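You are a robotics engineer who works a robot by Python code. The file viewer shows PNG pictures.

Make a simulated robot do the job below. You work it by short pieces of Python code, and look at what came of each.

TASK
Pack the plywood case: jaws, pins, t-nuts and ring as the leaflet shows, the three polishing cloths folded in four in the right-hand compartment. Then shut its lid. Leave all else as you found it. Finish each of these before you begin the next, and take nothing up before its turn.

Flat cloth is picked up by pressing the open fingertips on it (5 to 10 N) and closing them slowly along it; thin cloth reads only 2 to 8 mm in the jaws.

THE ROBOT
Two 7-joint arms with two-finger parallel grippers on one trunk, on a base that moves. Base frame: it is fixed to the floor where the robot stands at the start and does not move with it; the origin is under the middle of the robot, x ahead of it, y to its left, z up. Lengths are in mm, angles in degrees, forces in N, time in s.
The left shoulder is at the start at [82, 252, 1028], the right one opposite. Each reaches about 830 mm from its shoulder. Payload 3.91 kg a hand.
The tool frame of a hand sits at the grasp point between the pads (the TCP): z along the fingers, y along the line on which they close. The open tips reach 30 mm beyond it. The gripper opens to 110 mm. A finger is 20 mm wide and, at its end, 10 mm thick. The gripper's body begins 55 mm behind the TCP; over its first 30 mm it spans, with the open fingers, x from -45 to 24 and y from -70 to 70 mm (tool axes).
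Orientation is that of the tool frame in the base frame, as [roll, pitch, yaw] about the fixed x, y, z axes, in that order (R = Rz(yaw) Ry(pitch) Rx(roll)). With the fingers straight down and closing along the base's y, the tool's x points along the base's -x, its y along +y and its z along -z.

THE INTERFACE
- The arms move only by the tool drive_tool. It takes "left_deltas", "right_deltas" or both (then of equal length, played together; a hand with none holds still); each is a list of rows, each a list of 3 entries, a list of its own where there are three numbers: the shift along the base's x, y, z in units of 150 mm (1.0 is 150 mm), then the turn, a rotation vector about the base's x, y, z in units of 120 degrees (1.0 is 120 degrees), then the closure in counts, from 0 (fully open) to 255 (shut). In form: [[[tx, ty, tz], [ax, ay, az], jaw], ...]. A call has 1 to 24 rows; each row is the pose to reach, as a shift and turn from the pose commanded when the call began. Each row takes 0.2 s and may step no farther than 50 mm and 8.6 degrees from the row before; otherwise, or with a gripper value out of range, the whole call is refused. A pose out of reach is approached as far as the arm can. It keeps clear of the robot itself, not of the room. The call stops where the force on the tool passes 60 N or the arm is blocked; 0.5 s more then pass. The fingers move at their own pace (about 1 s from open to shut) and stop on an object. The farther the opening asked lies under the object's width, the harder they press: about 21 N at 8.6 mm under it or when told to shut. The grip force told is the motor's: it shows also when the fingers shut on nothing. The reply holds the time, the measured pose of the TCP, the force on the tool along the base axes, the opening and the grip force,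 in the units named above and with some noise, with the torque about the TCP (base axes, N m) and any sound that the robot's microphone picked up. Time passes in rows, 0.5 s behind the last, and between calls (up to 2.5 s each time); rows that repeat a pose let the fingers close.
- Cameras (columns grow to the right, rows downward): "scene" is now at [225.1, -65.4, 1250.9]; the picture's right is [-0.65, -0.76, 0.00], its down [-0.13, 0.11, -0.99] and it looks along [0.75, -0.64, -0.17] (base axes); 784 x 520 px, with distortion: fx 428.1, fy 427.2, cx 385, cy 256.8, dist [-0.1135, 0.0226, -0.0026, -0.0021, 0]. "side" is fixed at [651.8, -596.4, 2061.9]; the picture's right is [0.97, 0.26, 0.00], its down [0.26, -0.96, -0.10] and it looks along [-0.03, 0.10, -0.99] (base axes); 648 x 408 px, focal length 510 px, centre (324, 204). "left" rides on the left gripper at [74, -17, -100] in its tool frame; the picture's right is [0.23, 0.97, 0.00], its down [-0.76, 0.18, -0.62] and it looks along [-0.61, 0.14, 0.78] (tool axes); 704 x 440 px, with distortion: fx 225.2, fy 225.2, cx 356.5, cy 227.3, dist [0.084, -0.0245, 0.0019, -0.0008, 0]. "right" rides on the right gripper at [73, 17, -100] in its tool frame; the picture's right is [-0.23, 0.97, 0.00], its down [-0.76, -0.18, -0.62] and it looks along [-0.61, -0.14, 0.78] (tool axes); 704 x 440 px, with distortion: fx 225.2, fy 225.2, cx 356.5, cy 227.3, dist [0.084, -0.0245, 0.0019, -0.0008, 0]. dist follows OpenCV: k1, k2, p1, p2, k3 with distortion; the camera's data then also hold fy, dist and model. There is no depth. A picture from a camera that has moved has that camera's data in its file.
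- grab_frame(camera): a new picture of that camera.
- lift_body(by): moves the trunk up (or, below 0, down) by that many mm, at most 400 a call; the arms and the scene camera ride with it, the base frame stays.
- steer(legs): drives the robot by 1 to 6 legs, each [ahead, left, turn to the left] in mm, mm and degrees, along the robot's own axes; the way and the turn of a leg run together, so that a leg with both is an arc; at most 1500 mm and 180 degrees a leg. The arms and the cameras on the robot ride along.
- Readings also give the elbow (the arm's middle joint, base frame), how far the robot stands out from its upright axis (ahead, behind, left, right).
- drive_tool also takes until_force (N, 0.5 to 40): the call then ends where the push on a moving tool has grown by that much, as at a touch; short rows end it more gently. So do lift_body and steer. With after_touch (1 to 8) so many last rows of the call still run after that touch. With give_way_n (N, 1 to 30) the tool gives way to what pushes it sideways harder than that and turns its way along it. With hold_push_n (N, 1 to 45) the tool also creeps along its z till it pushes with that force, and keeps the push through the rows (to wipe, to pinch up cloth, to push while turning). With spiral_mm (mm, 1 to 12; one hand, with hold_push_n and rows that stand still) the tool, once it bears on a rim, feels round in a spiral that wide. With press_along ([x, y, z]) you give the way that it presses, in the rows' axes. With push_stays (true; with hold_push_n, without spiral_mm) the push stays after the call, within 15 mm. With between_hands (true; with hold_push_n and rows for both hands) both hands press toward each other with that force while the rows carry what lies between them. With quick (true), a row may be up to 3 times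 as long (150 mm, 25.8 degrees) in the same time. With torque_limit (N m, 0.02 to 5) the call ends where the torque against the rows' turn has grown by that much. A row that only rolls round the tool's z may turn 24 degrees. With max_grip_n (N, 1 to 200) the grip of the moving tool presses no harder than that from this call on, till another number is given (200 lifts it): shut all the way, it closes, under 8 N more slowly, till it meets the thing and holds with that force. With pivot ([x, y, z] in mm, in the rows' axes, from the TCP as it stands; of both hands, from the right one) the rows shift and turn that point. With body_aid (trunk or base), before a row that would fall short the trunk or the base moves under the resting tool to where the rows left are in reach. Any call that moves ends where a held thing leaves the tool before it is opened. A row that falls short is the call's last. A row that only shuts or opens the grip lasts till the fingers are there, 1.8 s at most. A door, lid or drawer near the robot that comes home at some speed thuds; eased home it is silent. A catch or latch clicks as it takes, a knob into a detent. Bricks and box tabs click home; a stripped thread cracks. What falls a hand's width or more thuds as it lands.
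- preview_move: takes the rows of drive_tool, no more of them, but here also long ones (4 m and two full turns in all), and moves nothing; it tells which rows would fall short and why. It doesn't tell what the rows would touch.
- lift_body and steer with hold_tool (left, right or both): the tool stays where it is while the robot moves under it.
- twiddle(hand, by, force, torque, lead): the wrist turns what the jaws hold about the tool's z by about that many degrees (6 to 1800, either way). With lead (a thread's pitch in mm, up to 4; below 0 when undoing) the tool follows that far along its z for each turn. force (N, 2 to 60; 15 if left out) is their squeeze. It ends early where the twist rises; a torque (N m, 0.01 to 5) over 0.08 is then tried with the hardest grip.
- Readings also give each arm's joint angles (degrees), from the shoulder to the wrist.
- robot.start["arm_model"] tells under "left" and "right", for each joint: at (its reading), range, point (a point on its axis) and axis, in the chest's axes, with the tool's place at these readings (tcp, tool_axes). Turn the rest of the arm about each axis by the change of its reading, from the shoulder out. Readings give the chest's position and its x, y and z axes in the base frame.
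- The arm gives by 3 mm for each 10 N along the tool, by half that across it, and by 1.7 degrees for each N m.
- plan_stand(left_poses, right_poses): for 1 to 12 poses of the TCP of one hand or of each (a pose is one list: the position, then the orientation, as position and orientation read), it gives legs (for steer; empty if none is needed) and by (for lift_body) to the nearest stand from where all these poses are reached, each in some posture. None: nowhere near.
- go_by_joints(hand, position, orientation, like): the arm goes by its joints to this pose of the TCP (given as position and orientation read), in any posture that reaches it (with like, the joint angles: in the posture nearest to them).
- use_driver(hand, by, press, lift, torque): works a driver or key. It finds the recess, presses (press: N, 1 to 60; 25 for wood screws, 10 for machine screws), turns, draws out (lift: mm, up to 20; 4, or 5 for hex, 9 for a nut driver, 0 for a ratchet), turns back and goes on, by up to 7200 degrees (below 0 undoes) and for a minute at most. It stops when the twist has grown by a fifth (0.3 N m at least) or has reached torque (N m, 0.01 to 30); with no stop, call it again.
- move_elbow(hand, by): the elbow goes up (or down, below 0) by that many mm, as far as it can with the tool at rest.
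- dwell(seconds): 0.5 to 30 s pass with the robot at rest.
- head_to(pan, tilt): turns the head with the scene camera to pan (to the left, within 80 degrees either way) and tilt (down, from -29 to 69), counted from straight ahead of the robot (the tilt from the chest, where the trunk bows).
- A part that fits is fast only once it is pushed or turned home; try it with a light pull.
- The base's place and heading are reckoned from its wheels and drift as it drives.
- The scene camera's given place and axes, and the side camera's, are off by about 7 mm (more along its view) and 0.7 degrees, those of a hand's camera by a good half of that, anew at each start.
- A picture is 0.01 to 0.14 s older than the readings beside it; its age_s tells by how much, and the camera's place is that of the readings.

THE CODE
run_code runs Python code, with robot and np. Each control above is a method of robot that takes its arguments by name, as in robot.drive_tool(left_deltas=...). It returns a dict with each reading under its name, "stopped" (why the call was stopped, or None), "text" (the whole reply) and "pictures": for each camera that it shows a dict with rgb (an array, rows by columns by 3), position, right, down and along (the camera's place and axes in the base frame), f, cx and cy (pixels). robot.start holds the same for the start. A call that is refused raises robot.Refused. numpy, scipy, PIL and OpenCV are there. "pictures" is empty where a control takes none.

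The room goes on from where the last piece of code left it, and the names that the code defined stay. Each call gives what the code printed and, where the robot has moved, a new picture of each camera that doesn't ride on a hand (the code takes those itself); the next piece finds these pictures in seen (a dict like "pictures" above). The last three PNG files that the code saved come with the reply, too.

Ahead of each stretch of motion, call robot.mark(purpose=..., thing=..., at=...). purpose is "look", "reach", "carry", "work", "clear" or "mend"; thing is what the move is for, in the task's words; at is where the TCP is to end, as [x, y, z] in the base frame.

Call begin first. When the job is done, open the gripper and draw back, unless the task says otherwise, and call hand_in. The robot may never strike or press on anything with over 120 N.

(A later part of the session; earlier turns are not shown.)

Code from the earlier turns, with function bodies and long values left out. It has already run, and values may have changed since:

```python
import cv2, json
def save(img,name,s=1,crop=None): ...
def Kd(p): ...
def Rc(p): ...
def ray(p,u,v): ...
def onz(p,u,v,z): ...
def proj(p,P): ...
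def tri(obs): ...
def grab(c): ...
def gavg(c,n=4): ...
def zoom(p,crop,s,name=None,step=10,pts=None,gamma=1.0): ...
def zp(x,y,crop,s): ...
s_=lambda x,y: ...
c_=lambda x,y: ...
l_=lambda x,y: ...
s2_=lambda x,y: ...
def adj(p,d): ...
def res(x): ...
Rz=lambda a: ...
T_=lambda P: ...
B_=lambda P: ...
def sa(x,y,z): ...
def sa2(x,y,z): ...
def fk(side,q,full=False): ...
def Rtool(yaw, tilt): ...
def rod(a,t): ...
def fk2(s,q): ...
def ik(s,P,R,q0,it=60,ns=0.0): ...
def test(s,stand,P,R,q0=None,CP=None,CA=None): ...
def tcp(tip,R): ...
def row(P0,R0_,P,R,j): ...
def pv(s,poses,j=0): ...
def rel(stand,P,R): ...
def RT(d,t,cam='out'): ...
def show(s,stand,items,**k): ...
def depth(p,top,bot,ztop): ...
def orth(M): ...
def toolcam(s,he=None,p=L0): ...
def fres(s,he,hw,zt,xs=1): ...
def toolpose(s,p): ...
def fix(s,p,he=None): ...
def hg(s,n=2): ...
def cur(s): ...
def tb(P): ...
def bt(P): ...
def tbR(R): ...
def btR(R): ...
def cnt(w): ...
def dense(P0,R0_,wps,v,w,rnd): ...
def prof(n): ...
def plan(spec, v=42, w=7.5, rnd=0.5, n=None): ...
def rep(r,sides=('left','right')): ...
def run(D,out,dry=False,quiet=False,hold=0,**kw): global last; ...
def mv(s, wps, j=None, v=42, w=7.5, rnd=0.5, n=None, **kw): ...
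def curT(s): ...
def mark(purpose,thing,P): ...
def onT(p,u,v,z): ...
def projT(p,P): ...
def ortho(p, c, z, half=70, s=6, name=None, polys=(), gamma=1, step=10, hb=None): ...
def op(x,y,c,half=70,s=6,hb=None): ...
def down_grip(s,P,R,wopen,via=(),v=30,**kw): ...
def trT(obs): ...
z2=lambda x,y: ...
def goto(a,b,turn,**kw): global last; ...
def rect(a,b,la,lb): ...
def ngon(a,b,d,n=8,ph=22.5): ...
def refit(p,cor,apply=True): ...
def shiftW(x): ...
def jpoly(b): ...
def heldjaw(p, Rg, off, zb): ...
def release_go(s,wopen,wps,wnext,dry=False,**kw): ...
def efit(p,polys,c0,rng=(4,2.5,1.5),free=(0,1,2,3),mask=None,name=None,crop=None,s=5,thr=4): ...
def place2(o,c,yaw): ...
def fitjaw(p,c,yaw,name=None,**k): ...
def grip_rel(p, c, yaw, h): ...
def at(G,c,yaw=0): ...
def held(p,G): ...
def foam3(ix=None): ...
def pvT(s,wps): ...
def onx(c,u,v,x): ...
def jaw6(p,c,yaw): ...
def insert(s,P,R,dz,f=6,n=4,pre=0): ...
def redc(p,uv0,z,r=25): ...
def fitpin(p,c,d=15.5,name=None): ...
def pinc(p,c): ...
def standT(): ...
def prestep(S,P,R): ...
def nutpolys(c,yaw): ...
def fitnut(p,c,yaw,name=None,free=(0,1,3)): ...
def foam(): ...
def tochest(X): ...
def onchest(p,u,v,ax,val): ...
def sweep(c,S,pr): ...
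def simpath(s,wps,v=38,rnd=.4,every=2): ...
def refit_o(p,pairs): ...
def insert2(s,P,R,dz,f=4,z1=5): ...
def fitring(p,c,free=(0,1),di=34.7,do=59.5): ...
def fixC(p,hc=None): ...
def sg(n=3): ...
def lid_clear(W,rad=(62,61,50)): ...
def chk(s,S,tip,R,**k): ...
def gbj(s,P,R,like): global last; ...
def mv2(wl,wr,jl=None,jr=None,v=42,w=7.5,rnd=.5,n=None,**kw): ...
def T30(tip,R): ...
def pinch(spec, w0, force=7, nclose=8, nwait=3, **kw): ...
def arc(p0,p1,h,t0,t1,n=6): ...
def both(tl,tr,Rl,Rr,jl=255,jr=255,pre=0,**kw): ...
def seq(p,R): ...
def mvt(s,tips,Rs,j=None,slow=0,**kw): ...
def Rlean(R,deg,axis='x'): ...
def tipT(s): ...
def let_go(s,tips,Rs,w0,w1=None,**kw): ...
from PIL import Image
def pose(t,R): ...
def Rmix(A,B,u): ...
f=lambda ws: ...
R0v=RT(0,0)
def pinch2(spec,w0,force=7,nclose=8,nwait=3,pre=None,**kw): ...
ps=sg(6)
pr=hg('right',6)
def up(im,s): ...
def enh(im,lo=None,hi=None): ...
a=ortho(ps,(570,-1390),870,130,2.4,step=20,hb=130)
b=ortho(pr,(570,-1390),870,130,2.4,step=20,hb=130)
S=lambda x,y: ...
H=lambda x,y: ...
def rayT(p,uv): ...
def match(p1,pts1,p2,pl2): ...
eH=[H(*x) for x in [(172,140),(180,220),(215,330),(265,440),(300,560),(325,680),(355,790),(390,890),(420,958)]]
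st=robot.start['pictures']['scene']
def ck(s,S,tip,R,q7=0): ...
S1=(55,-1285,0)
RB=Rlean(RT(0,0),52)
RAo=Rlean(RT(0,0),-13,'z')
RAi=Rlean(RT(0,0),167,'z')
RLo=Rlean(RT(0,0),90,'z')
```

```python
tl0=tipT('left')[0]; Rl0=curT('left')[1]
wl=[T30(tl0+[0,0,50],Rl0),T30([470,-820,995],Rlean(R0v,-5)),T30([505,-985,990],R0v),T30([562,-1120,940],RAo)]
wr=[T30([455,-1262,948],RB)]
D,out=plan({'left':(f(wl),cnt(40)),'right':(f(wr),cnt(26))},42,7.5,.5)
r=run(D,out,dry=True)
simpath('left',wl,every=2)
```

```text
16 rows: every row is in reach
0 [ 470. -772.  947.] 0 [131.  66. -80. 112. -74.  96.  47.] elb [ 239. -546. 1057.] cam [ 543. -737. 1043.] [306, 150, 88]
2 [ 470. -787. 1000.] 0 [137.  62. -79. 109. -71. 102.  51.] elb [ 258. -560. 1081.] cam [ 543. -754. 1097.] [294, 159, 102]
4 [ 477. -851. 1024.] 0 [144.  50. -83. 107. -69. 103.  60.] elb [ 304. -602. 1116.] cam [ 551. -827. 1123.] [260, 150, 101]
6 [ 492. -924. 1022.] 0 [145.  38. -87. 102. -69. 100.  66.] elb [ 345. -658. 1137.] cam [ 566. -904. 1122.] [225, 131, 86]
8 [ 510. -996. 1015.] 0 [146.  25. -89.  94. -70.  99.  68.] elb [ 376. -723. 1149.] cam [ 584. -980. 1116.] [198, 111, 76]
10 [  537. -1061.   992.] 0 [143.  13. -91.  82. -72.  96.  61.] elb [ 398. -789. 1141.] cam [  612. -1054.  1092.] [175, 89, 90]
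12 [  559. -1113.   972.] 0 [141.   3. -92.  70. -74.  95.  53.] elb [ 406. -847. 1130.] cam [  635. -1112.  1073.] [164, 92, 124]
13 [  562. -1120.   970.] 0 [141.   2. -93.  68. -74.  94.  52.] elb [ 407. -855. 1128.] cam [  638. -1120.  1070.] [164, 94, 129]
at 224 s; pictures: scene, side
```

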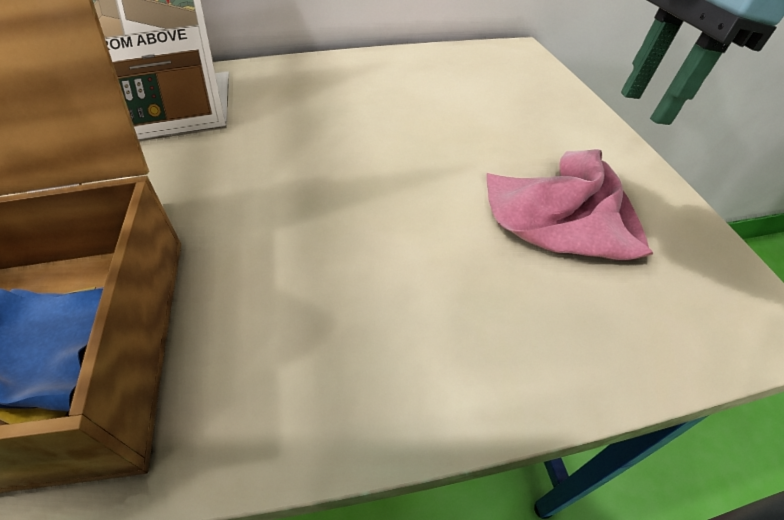

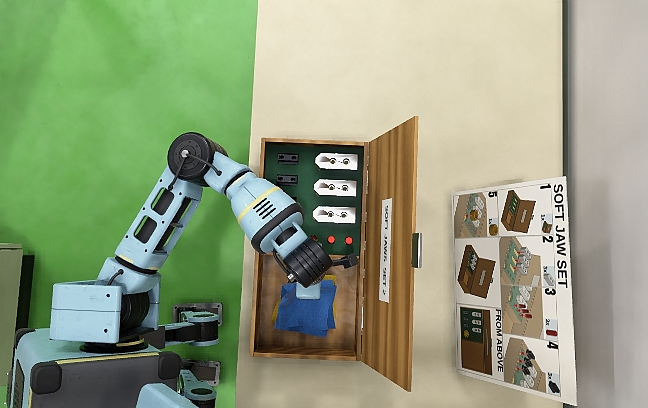

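```python
ps_old=sg(4)
LM={'A':onT(ps_old,*S(103,228),855),'tc':onT(ps_old,534,37,853),'tip':np.array([463.8,-1429.2,875.]),'cb':onT(ps_old,180.5,245,853),'ct':onT(ps_old,147.5,176,945)}
print({k:v.round(1) for k,v in LM.items()})
mark('clear','blue polishing cloth',[562,-1120,970])
r=run(D,out)
mark('reach','pink polishing cloth',[610,-1308,970])
goto(55,-1285,0)
ps=sg(4); pl=hg('left',3); pr=hg('right',3)
im=ps['rgb'].astype(np.uint8).copy(); im=cv2.resize(im,None,fx=1.6,fy=1.6,interpolation=cv2.INTER_CUBIC)
for k,v in LM.items():
    u=np.array(projT(ps,v)).ravel(); print(k,u.round(1)); cv2.circle(im,tuple(int(x) for x in (u+.5)*1.6),4,(255,0,0),1)
Image.fromarray(im).save('s.png')
Image.fromarray(cv2.resize(pl['rgb'],None,fx=1.8,fy=1.8,interpolation=cv2.INTER_CUBIC).astype(np.uint8)).save('hl.png')
Image.fromarray(cv2.resize(pr['rgb'],None,fx=1.8,fy=1.8,interpolation=cv2.INTER_CUBIC).astype(np.uint8)).save('hr.png')
print(tipT('left')[0],tipT('right')[0])
```

```text
{'A': array([  641.8, -1314.9,   855. ]), 'tc': array([ 1062.3, -1575.5,   853. ]), 'tip': array([  463.8, -1429.2,   875. ]), 'cb': array([ 585. , -949.2,  853. ]), 'ct': array([ 587. , -949.6,  945. ])}
t 227.6 stopped None []
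  left T [  562.3 -1119.    968.5] F [-0.1, 0.0, -0.7] M [0.0, -0.01, 0.01] w 40.5 g 0.1 q [136.5, 1.8, -86.0, 67.3, -79.8, 98.9, 52.8] elb [ 411. -855. 1108.]
  right T [  455.4 -1285.7   966.5] F [0.5, -0.6, 0.1] M [0.06, 0.03, 0.03] w 26.0 g 0.0 q [120.3, 71.0, -76.2, 119.9, -50.7, 60.2, 43.5] elb [  238. -1649.  1032.]
leg [  46. -188.] -1.2 stand [   57. -1286.     4.] -0.4 None [650.0, 320.0, 310.0, 630.0] [428.8, -1212.1, 1040.8]
A [330.6 217.5]
tc [440.4  50. ]
tip [487.9 321. ]
cb [-19.1 311.2]
ct [-90.9 247.8]
[  607.80665909 -1320.30126764   939.76852336] [  497.4468824  -1459.22139339   948.33163569]
at 230 s; pictures: scene, side, s.png, hl.png, hr.png
```

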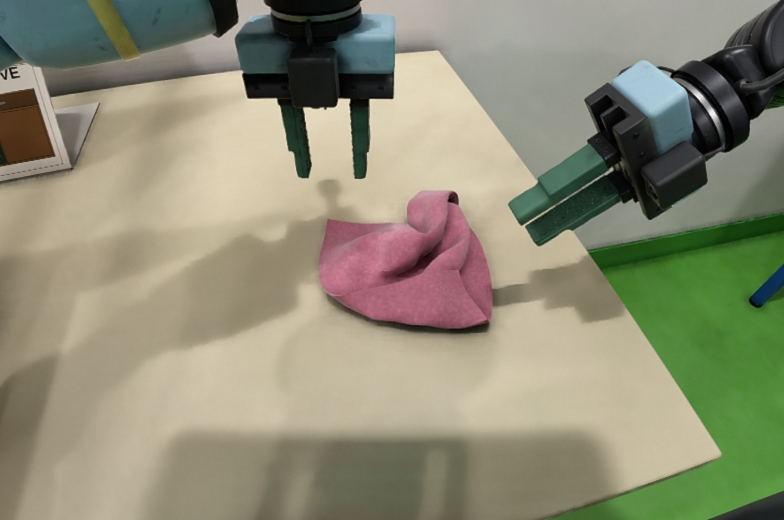

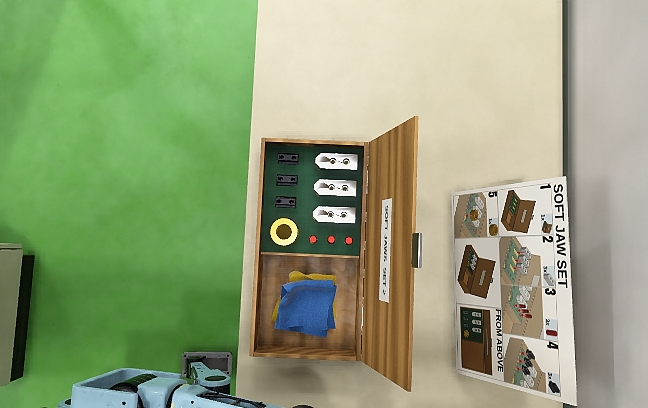

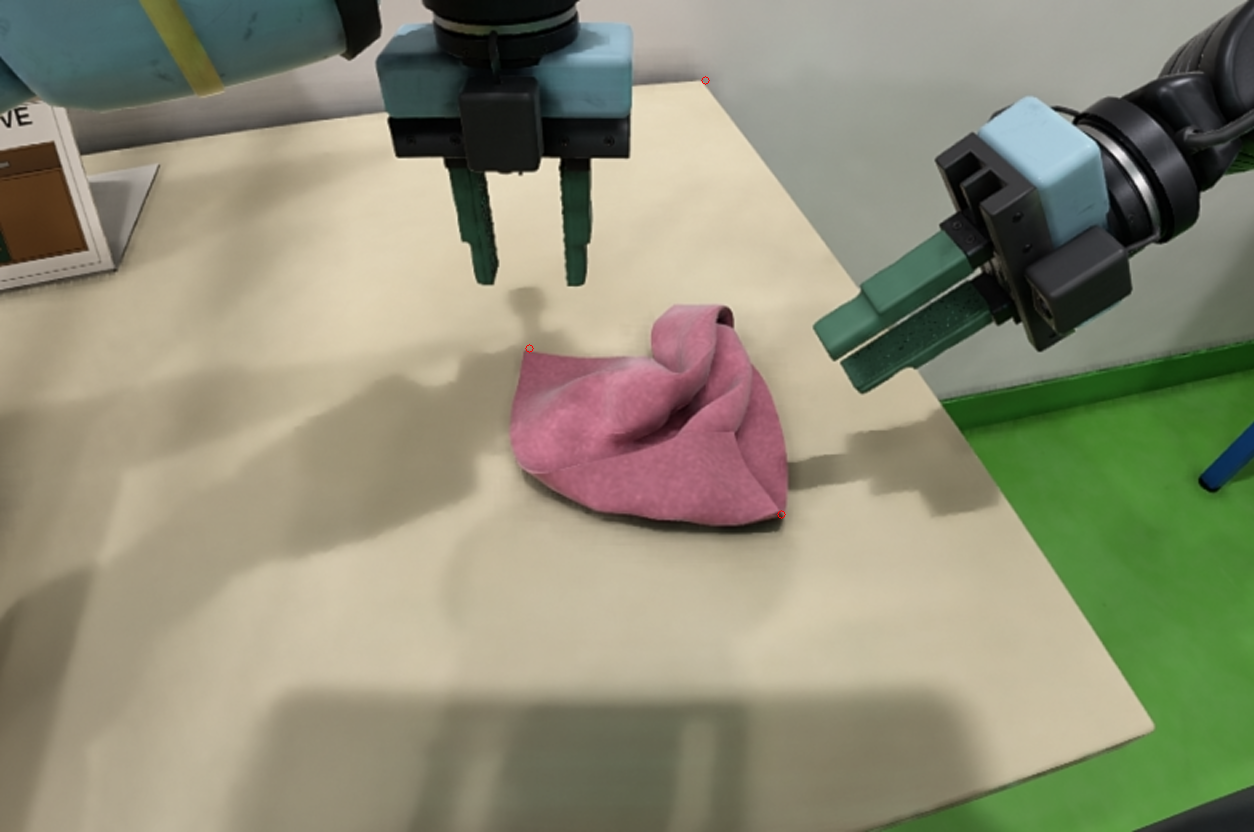

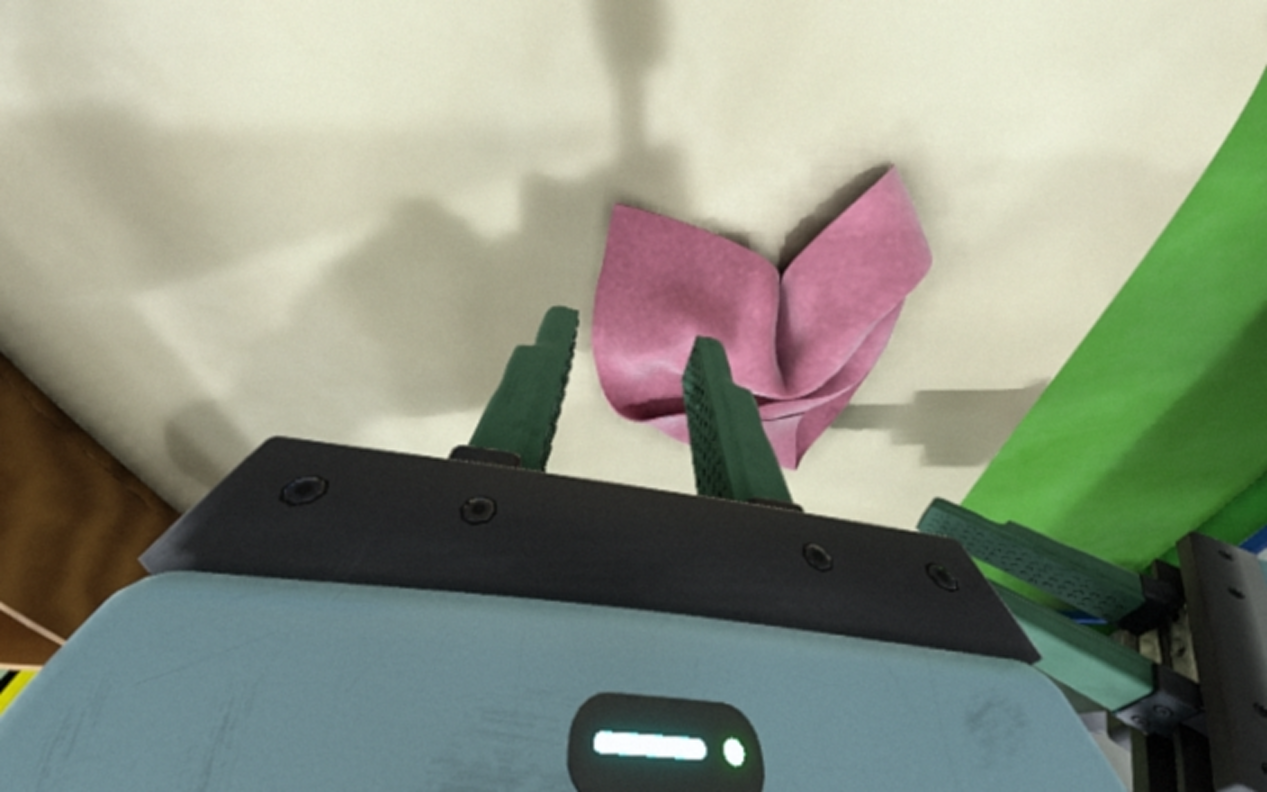

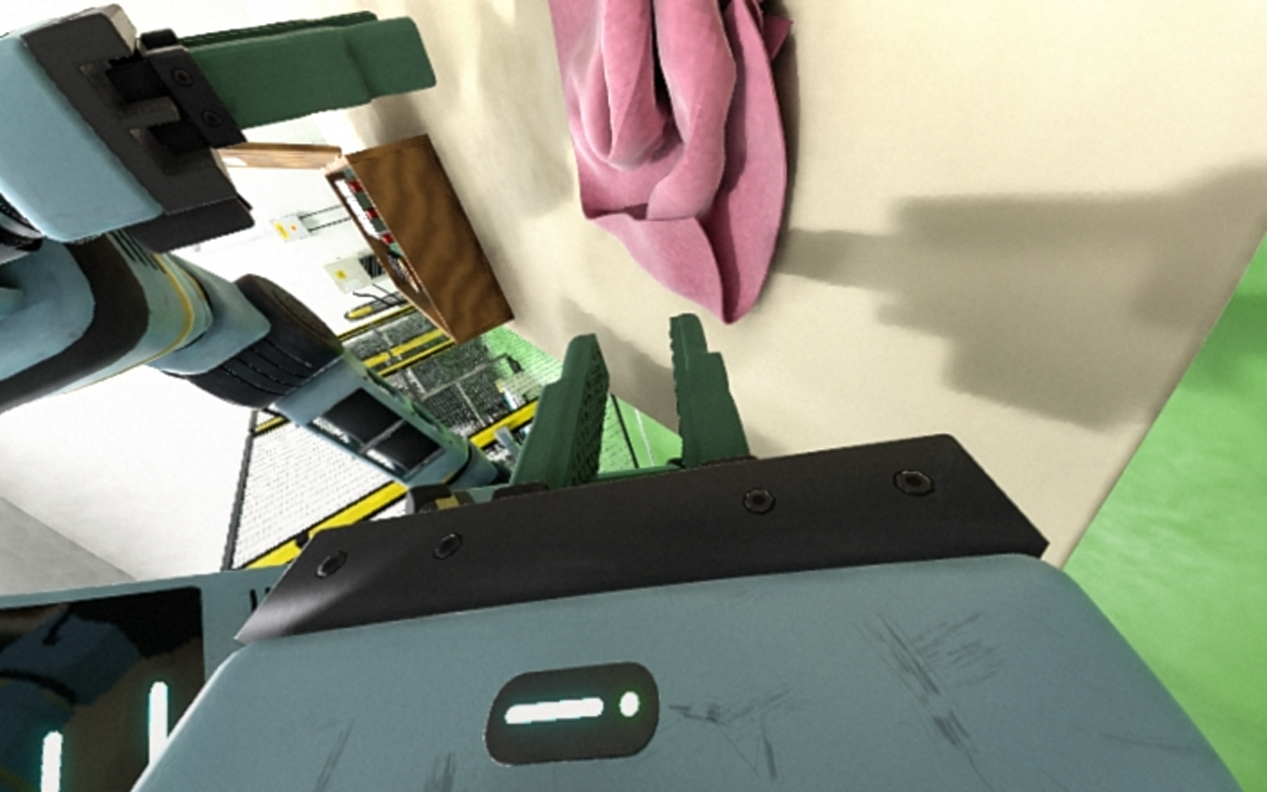

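```python
pr=hg('right',6); pl=hg('left',6); ps=sg(6)
Image.fromarray(enh(up(pr['rgb'][0:200,290:460],6))).save('hr.png')
Image.fromarray(enh(up(ps['rgb'][180:340,310:500],6))).save('s.png')
ortho(pl,(580,-1370),856,100,5,'o.png',step=10,hb=120)
```

```text
at 230 s; pictures: hr.png, s.png, o.png
```

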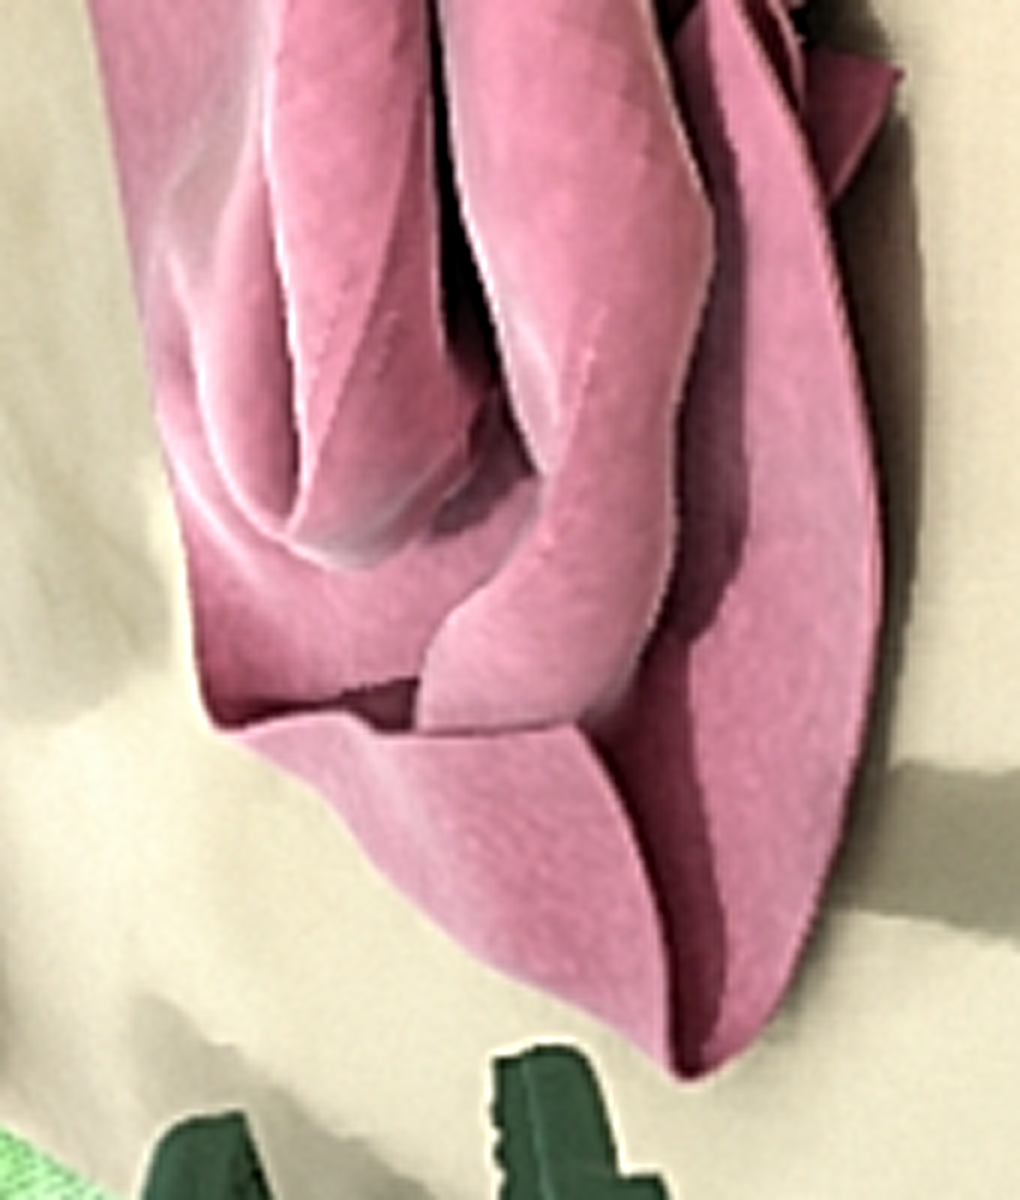

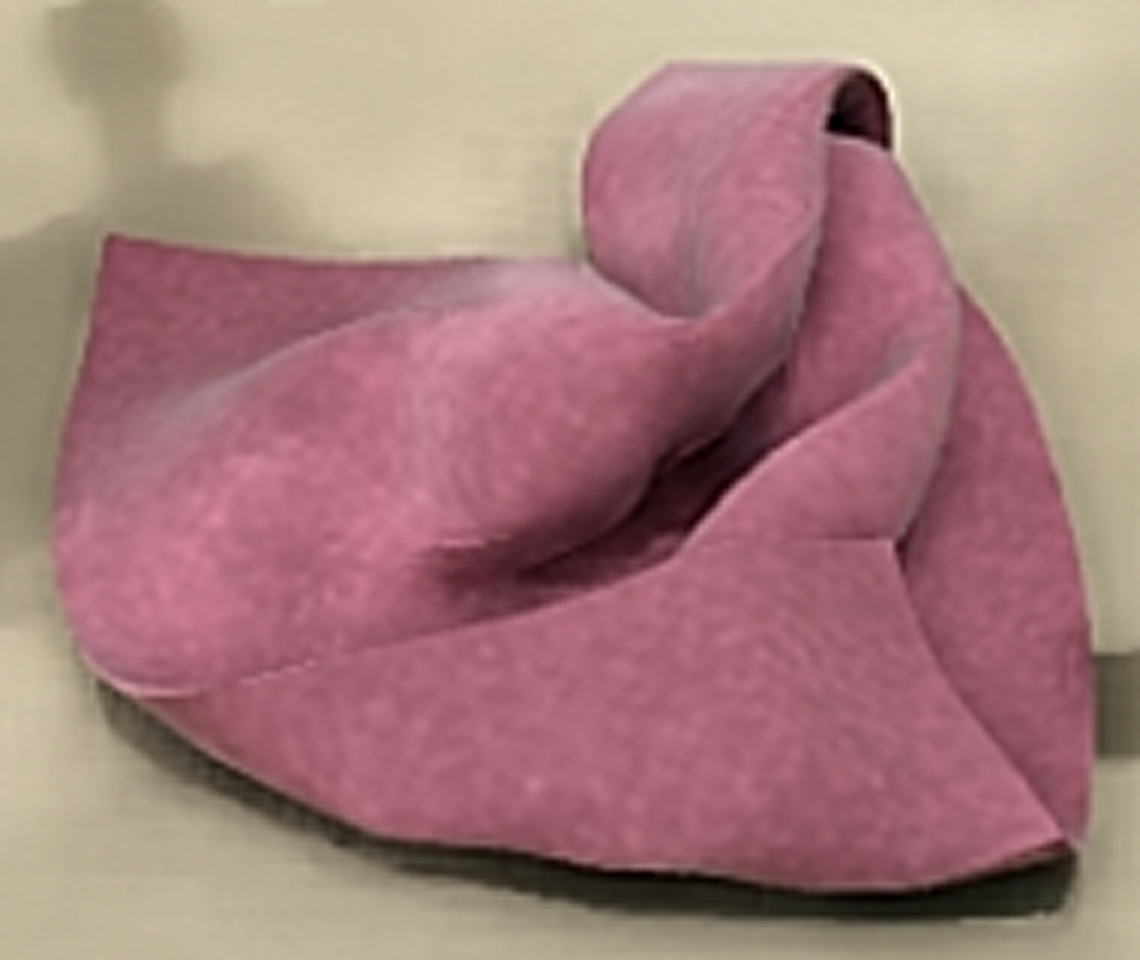

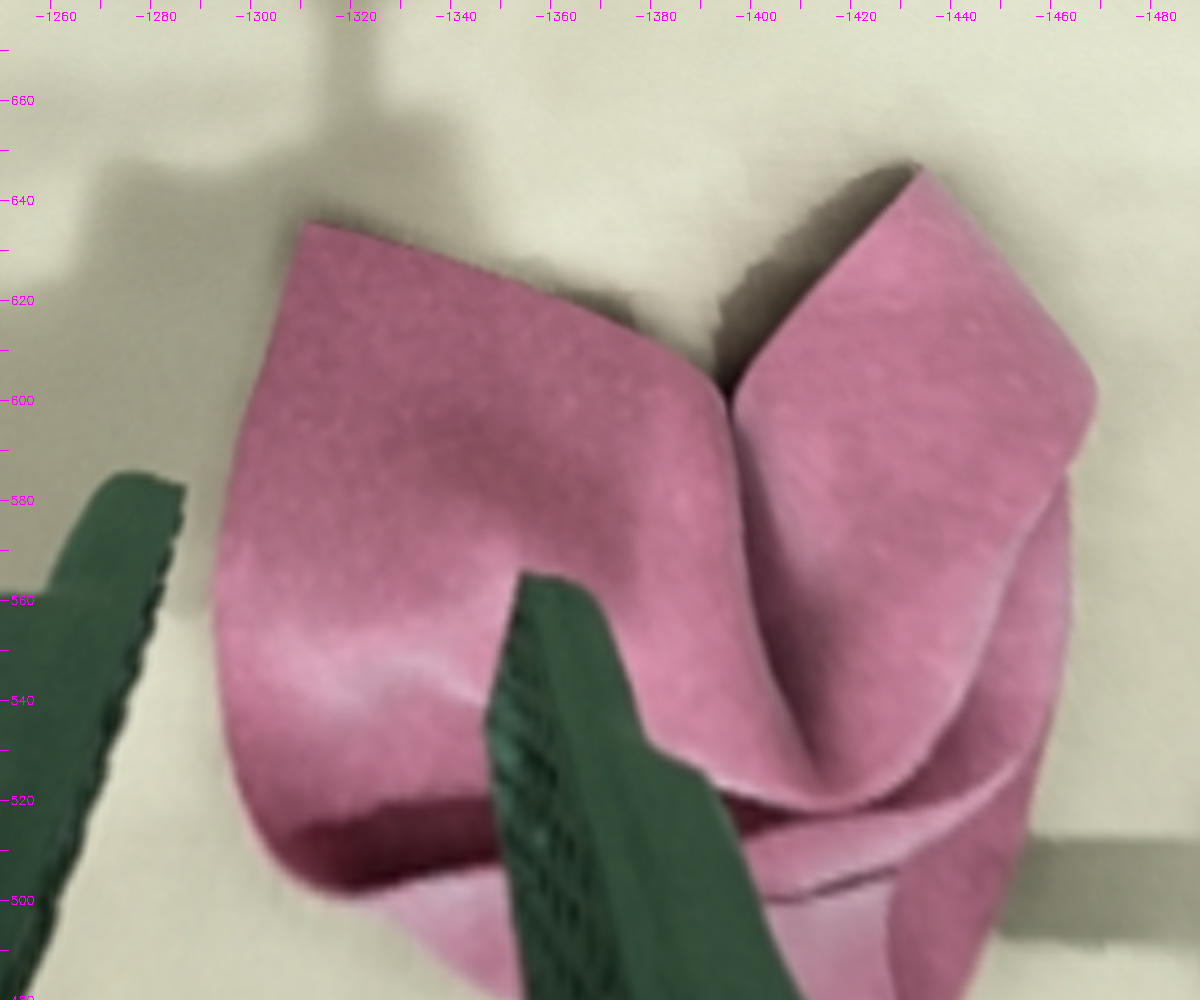

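```python
S=lambda x,y:(310+(x+.5)/6-.5,180+(y+.5)/6-.5); H=lambda x,y:(290+(x+.5)/6-.5,(y+.5)/6-.5)
X,res=tri([(ps,*S(893,543)),(pr,*H(577,724))]); print('B',bt(X).round(1),res)
print('side edge'); sH=[H(*x) for x in [(577,724),(610,785),(640,860),(660,940),(667,1010),(670,1070)]]
match(ps,[S(*x) for x in [(893,543),(905,590),(925,640),(960,710),(1010,780),(1060,835)]],pr,sH)
print('bottom edge'); bH=[H(*x) for x in [(690,1082),(760,1040),(820,920),(860,750),(880,560),(860,370),(815,170)]]
match(ps,[S(*x) for x in [(1085,830),(1090,750),(1090,650),(1065,520),(1020,380),(965,295)]],pr,bH)
print('ridge1 right'); match(ps,[S(*x) for x in [(905,530),(935,470),(950,390)]],pr,[H(*x) for x in [(600,715),(640,660),(670,560),(675,400),(712,230)]])
print('A by left', onT(pl,*((np.array([617,204])+.5)/1.8-.5),856).round(1),'by scene',onT(ps,*S(106,235),856).round(1))
X,res=tri([(ps,*S(106,235)),(pl,*((np.array([617,204])+.5)/1.8-.5))]); print('A',bt(X).round(1),res)
# finger check in scene
print(tipT('right')[0],tipT('left')[0])
```

```text
B [  519.5 -1421.    879.2] [0.9 0.9]
side edge
[  520.2 -1420.6   879.5] 2.13
[  513.5 -1420.7   876. ] 0.11
[  505.3 -1421.6   873.5] 0.17
[  492.9 -1423.2   871.5] 0.01
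[  478.2 -1425.6   873. ] 0.15
[  465.7 -1428.2   876. ] 0.66
bottom edge
[  474.4 -1438.5   861. ] 0.15
[  489.3 -1445.5   859. ] 0.15
[  507.1 -1452.2   860. ] 0.06
[  532.6 -1457.4   861.5] 0.18
[  558.9 -1458.1   868. ] 0.13
[  572.9 -1451.9   876. ] 17.18
ridge1 right
[  532.  -1428.3   867. ] 0.03
[  539.6 -1435.5   871.5] 0.15
[  552.7 -1442.1   875.5] 0.07
A by left [  635.4 -1312.2   856. ] by scene [  639.6 -1310.9   856. ]
A [  636.2 -1311.6   859.2] [0.8 0.8]
[  497.4468824  -1459.22139339   948.33163569] [  607.80665909 -1320.30126764   939.76852336]
at 230 s; pictures: none, as the robot has not moved
```

```python
mark('reach','pink polishing cloth',[495,-1452,897])
RA=Rlean(R0v,-15,'z')
r=mv2([T30([603.4,-1317.3,868],RA)],[T30([495,-1450,900],RB),T30([495,-1440,882],RB),T30([495,-1428,878.5],RB)],cnt(40),cnt(26),v=24)
pr=hg('right',4); pl=hg('left',4); ps=sg(4)
Image.fromarray(enh(up(pr['rgb'][90:290,260:460],6))).save('hr.png')
Image.fromarray(enh(up(ps['rgb'][180:360,300:540],5))).save('s.png')
ortho(pl,(600,-1330),856,70,5,'o.png',step=10,hb=90); print(tipT('right')[0],tipT('left')[0])
```

```text
t 231.6 stopped None []
  left T [  603.8 -1316.5   897.3] F [0.0, 0.0, -0.9] M [0.01, 0.01, 0.01] w 40.5 g 0.1 q [130.4, 4.3, -89.5, 74.1, -84.4, 92.6, 55.5] elb [  472. -1037.  1070.]
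  right T [  495.5 -1453.    897.2] F [0.4, -0.2, -0.2] M [0.06, 0.04, 0.03] w 26.0 g 0.0 q [112.5, 67.3, -80.0, 121.6, -57.9, 52.0, 41.2] elb [  288. -1832.  1008.]
[  495.35413834 -1428.82049027   878.42600798] [  603.74611004 -1317.49446999   867.86398288]
at 232 s; pictures: scene, side, hr.png, s.png, o.png
```

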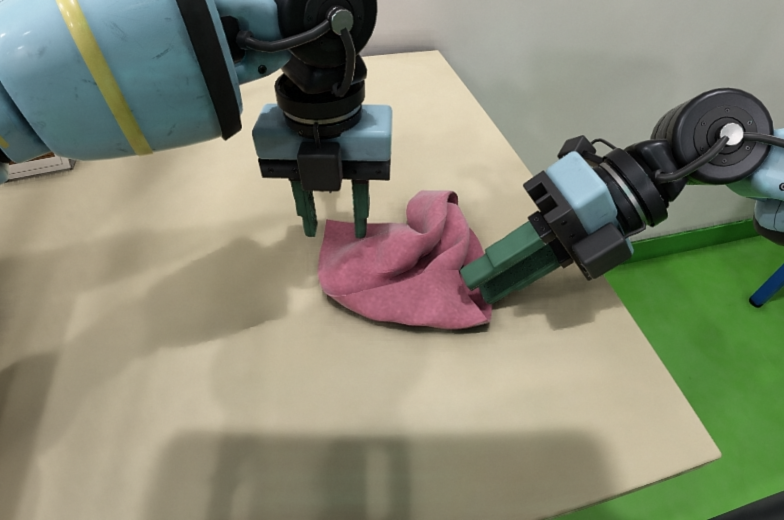

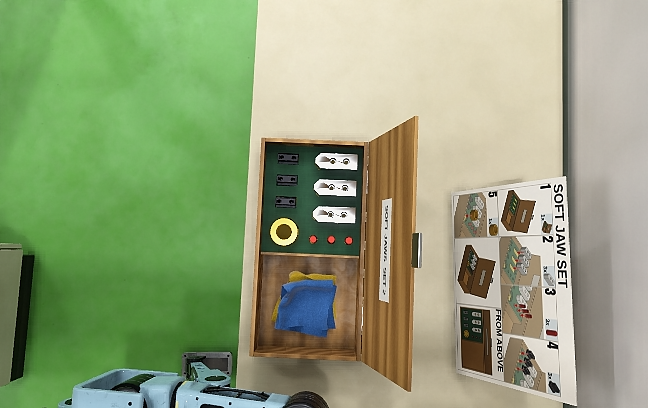

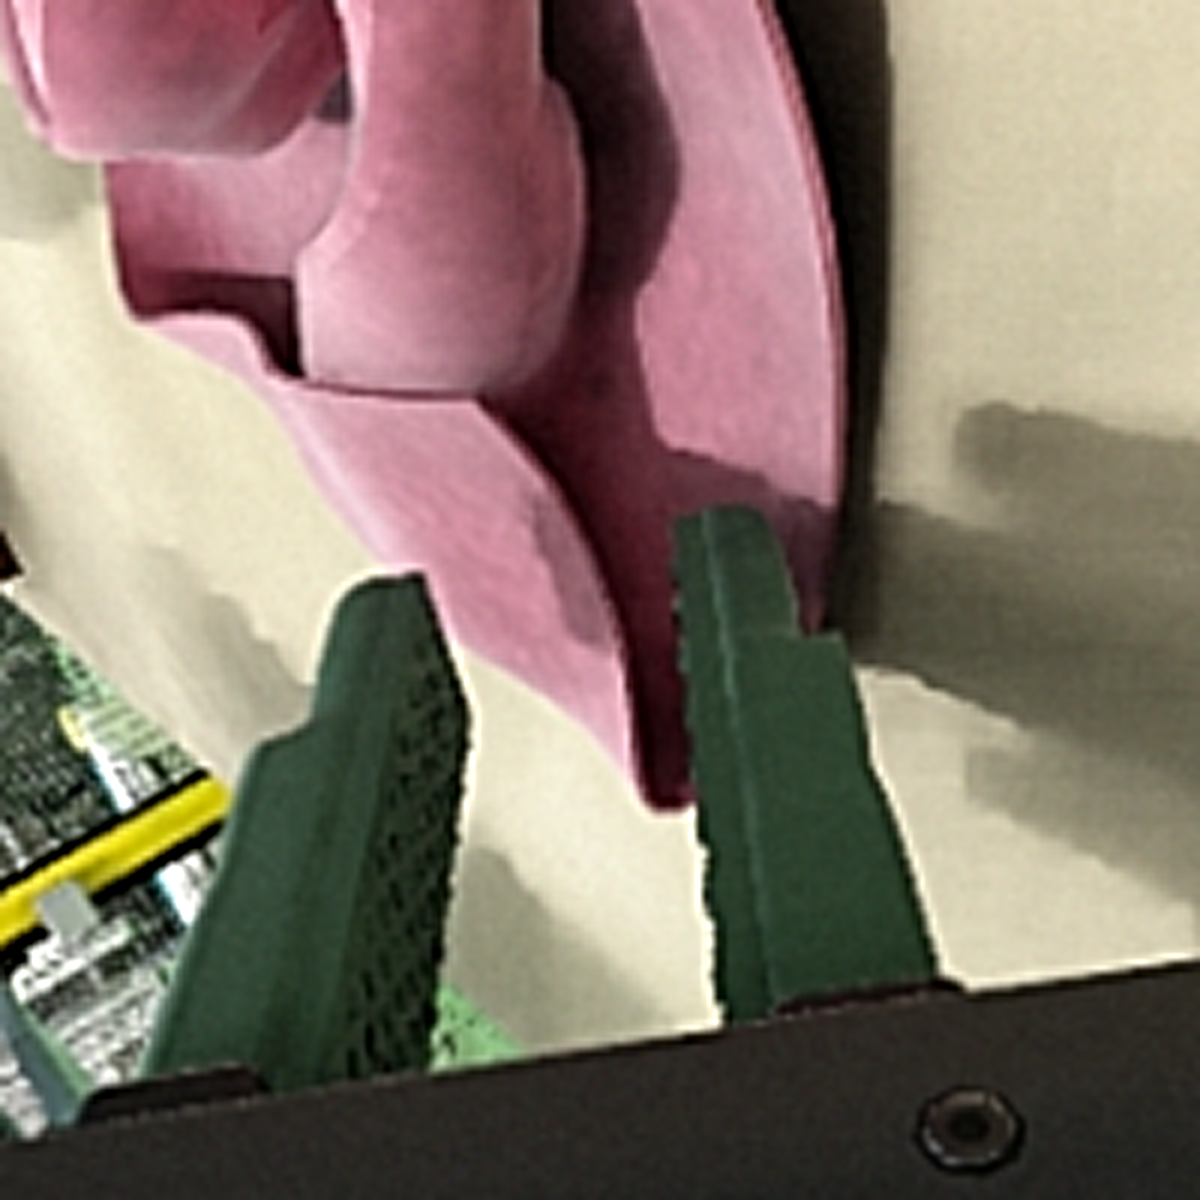

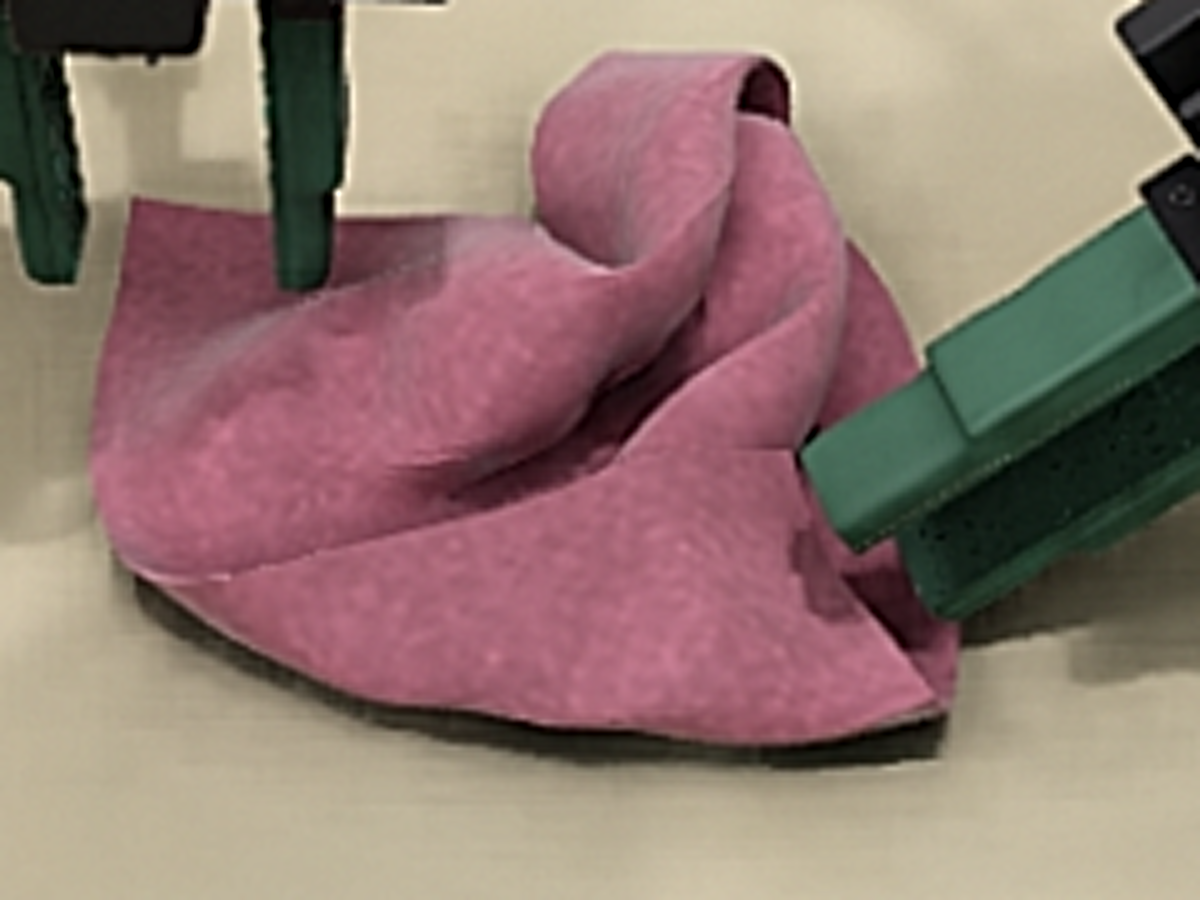

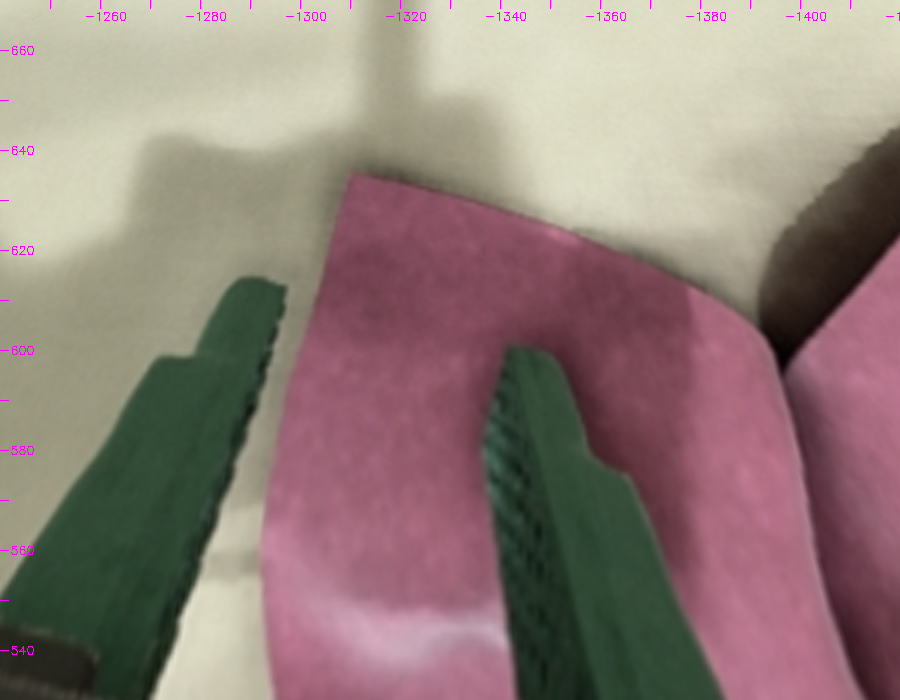

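```python
S=lambda x,y:(300+(x+.5)/5-.5,180+(y+.5)/5-.5); H=lambda x,y:(260+(x+.5)/6-.5,90+(y+.5)/6-.5)
sH=[H(*x) for x in [(475,400),(530,460),(580,540),(612,620),(630,700),(640,790)]]
match(ps,[S(*x) for x in [(795,452),(805,495),(820,540),(860,605),(900,655)]],pr,sH)
for nm,a,b in [('lower inner far',(897,537),(675,520)),('upper inner far',(803,458),(420,573))]:
    X,res=tri([(ps,*S(*a)),(pr,*H(*b))]); print(nm,bt(X).round(1),res)
P,R=curT('right'); print((P+30*R[:,2]+13*R[:,1]+10*R[:,0]).round(1),(P+30*R[:,2]-13*R[:,1]+10*R[:,0]).round(1))
```

```text
[  520.9 -1421.4   879. ] 2.74
[  513.6 -1421.5   875. ] 0.27
[  505.1 -1422.    872. ] 0.36
[  490.5 -1424.9   870.5] 0.32
[  477.4 -1427.4   872.5] 0.11
lower inner far [  505.3 -1438.    868. ] [0.2 0.2]
upper inner far [  507.3 -1419.    890.7] [3. 3.]
[  505.3 -1436.8   868.2] [  505.4 -1420.8   888.7]
at 232 s; pictures: none, as the robot has not moved
```

```python
mark('reach','pink polishing cloth',[496,-1427,895])
D={'right':cur('right')}
pp=lambda t,R,j:(tb(T30(t,R)[0]),tbR(R),j)
rows=[pp((495.5,-1425,875.5),RB,cnt(26)),pp((495.5,-1418,875),RB,cnt(26)),pp((495.5,-1411,875),RB,cnt(26)),pp((495.5,-1405,876.5),RB,cnt(26)),pp((495.5,-1403,877),RB,cnt(26)),pp((495.5,-1403,877),RB,255),pp((495.5,-1403,877),RB,255)]
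r=run(D,{'right':rows})
pr=hg('right',4); ps=sg(4)
Image.fromarray(enh(up(pr['rgb'][90:290,260:460],6))).save('hr.png')
Image.fromarray(enh(up(ps['rgb'][180:360,300:540],5))).save('s.png'); print(tipT('right')[0])
```

```text
t 233.6 stopped None []
  right T [  495.6 -1427.1   894.9] F [0.2, -0.1, 0.1] M [0.02, 0.01, 0.01] w 0.0 g 16.5 q [112.9, 63.6, -80.8, 122.4, -61.6, 49.7, 46.2] elb [  307. -1821.  1005.]
[  495.47372195 -1402.90348871   876.59009792]
at 234 s; pictures: scene, side, hr.png, s.png
```

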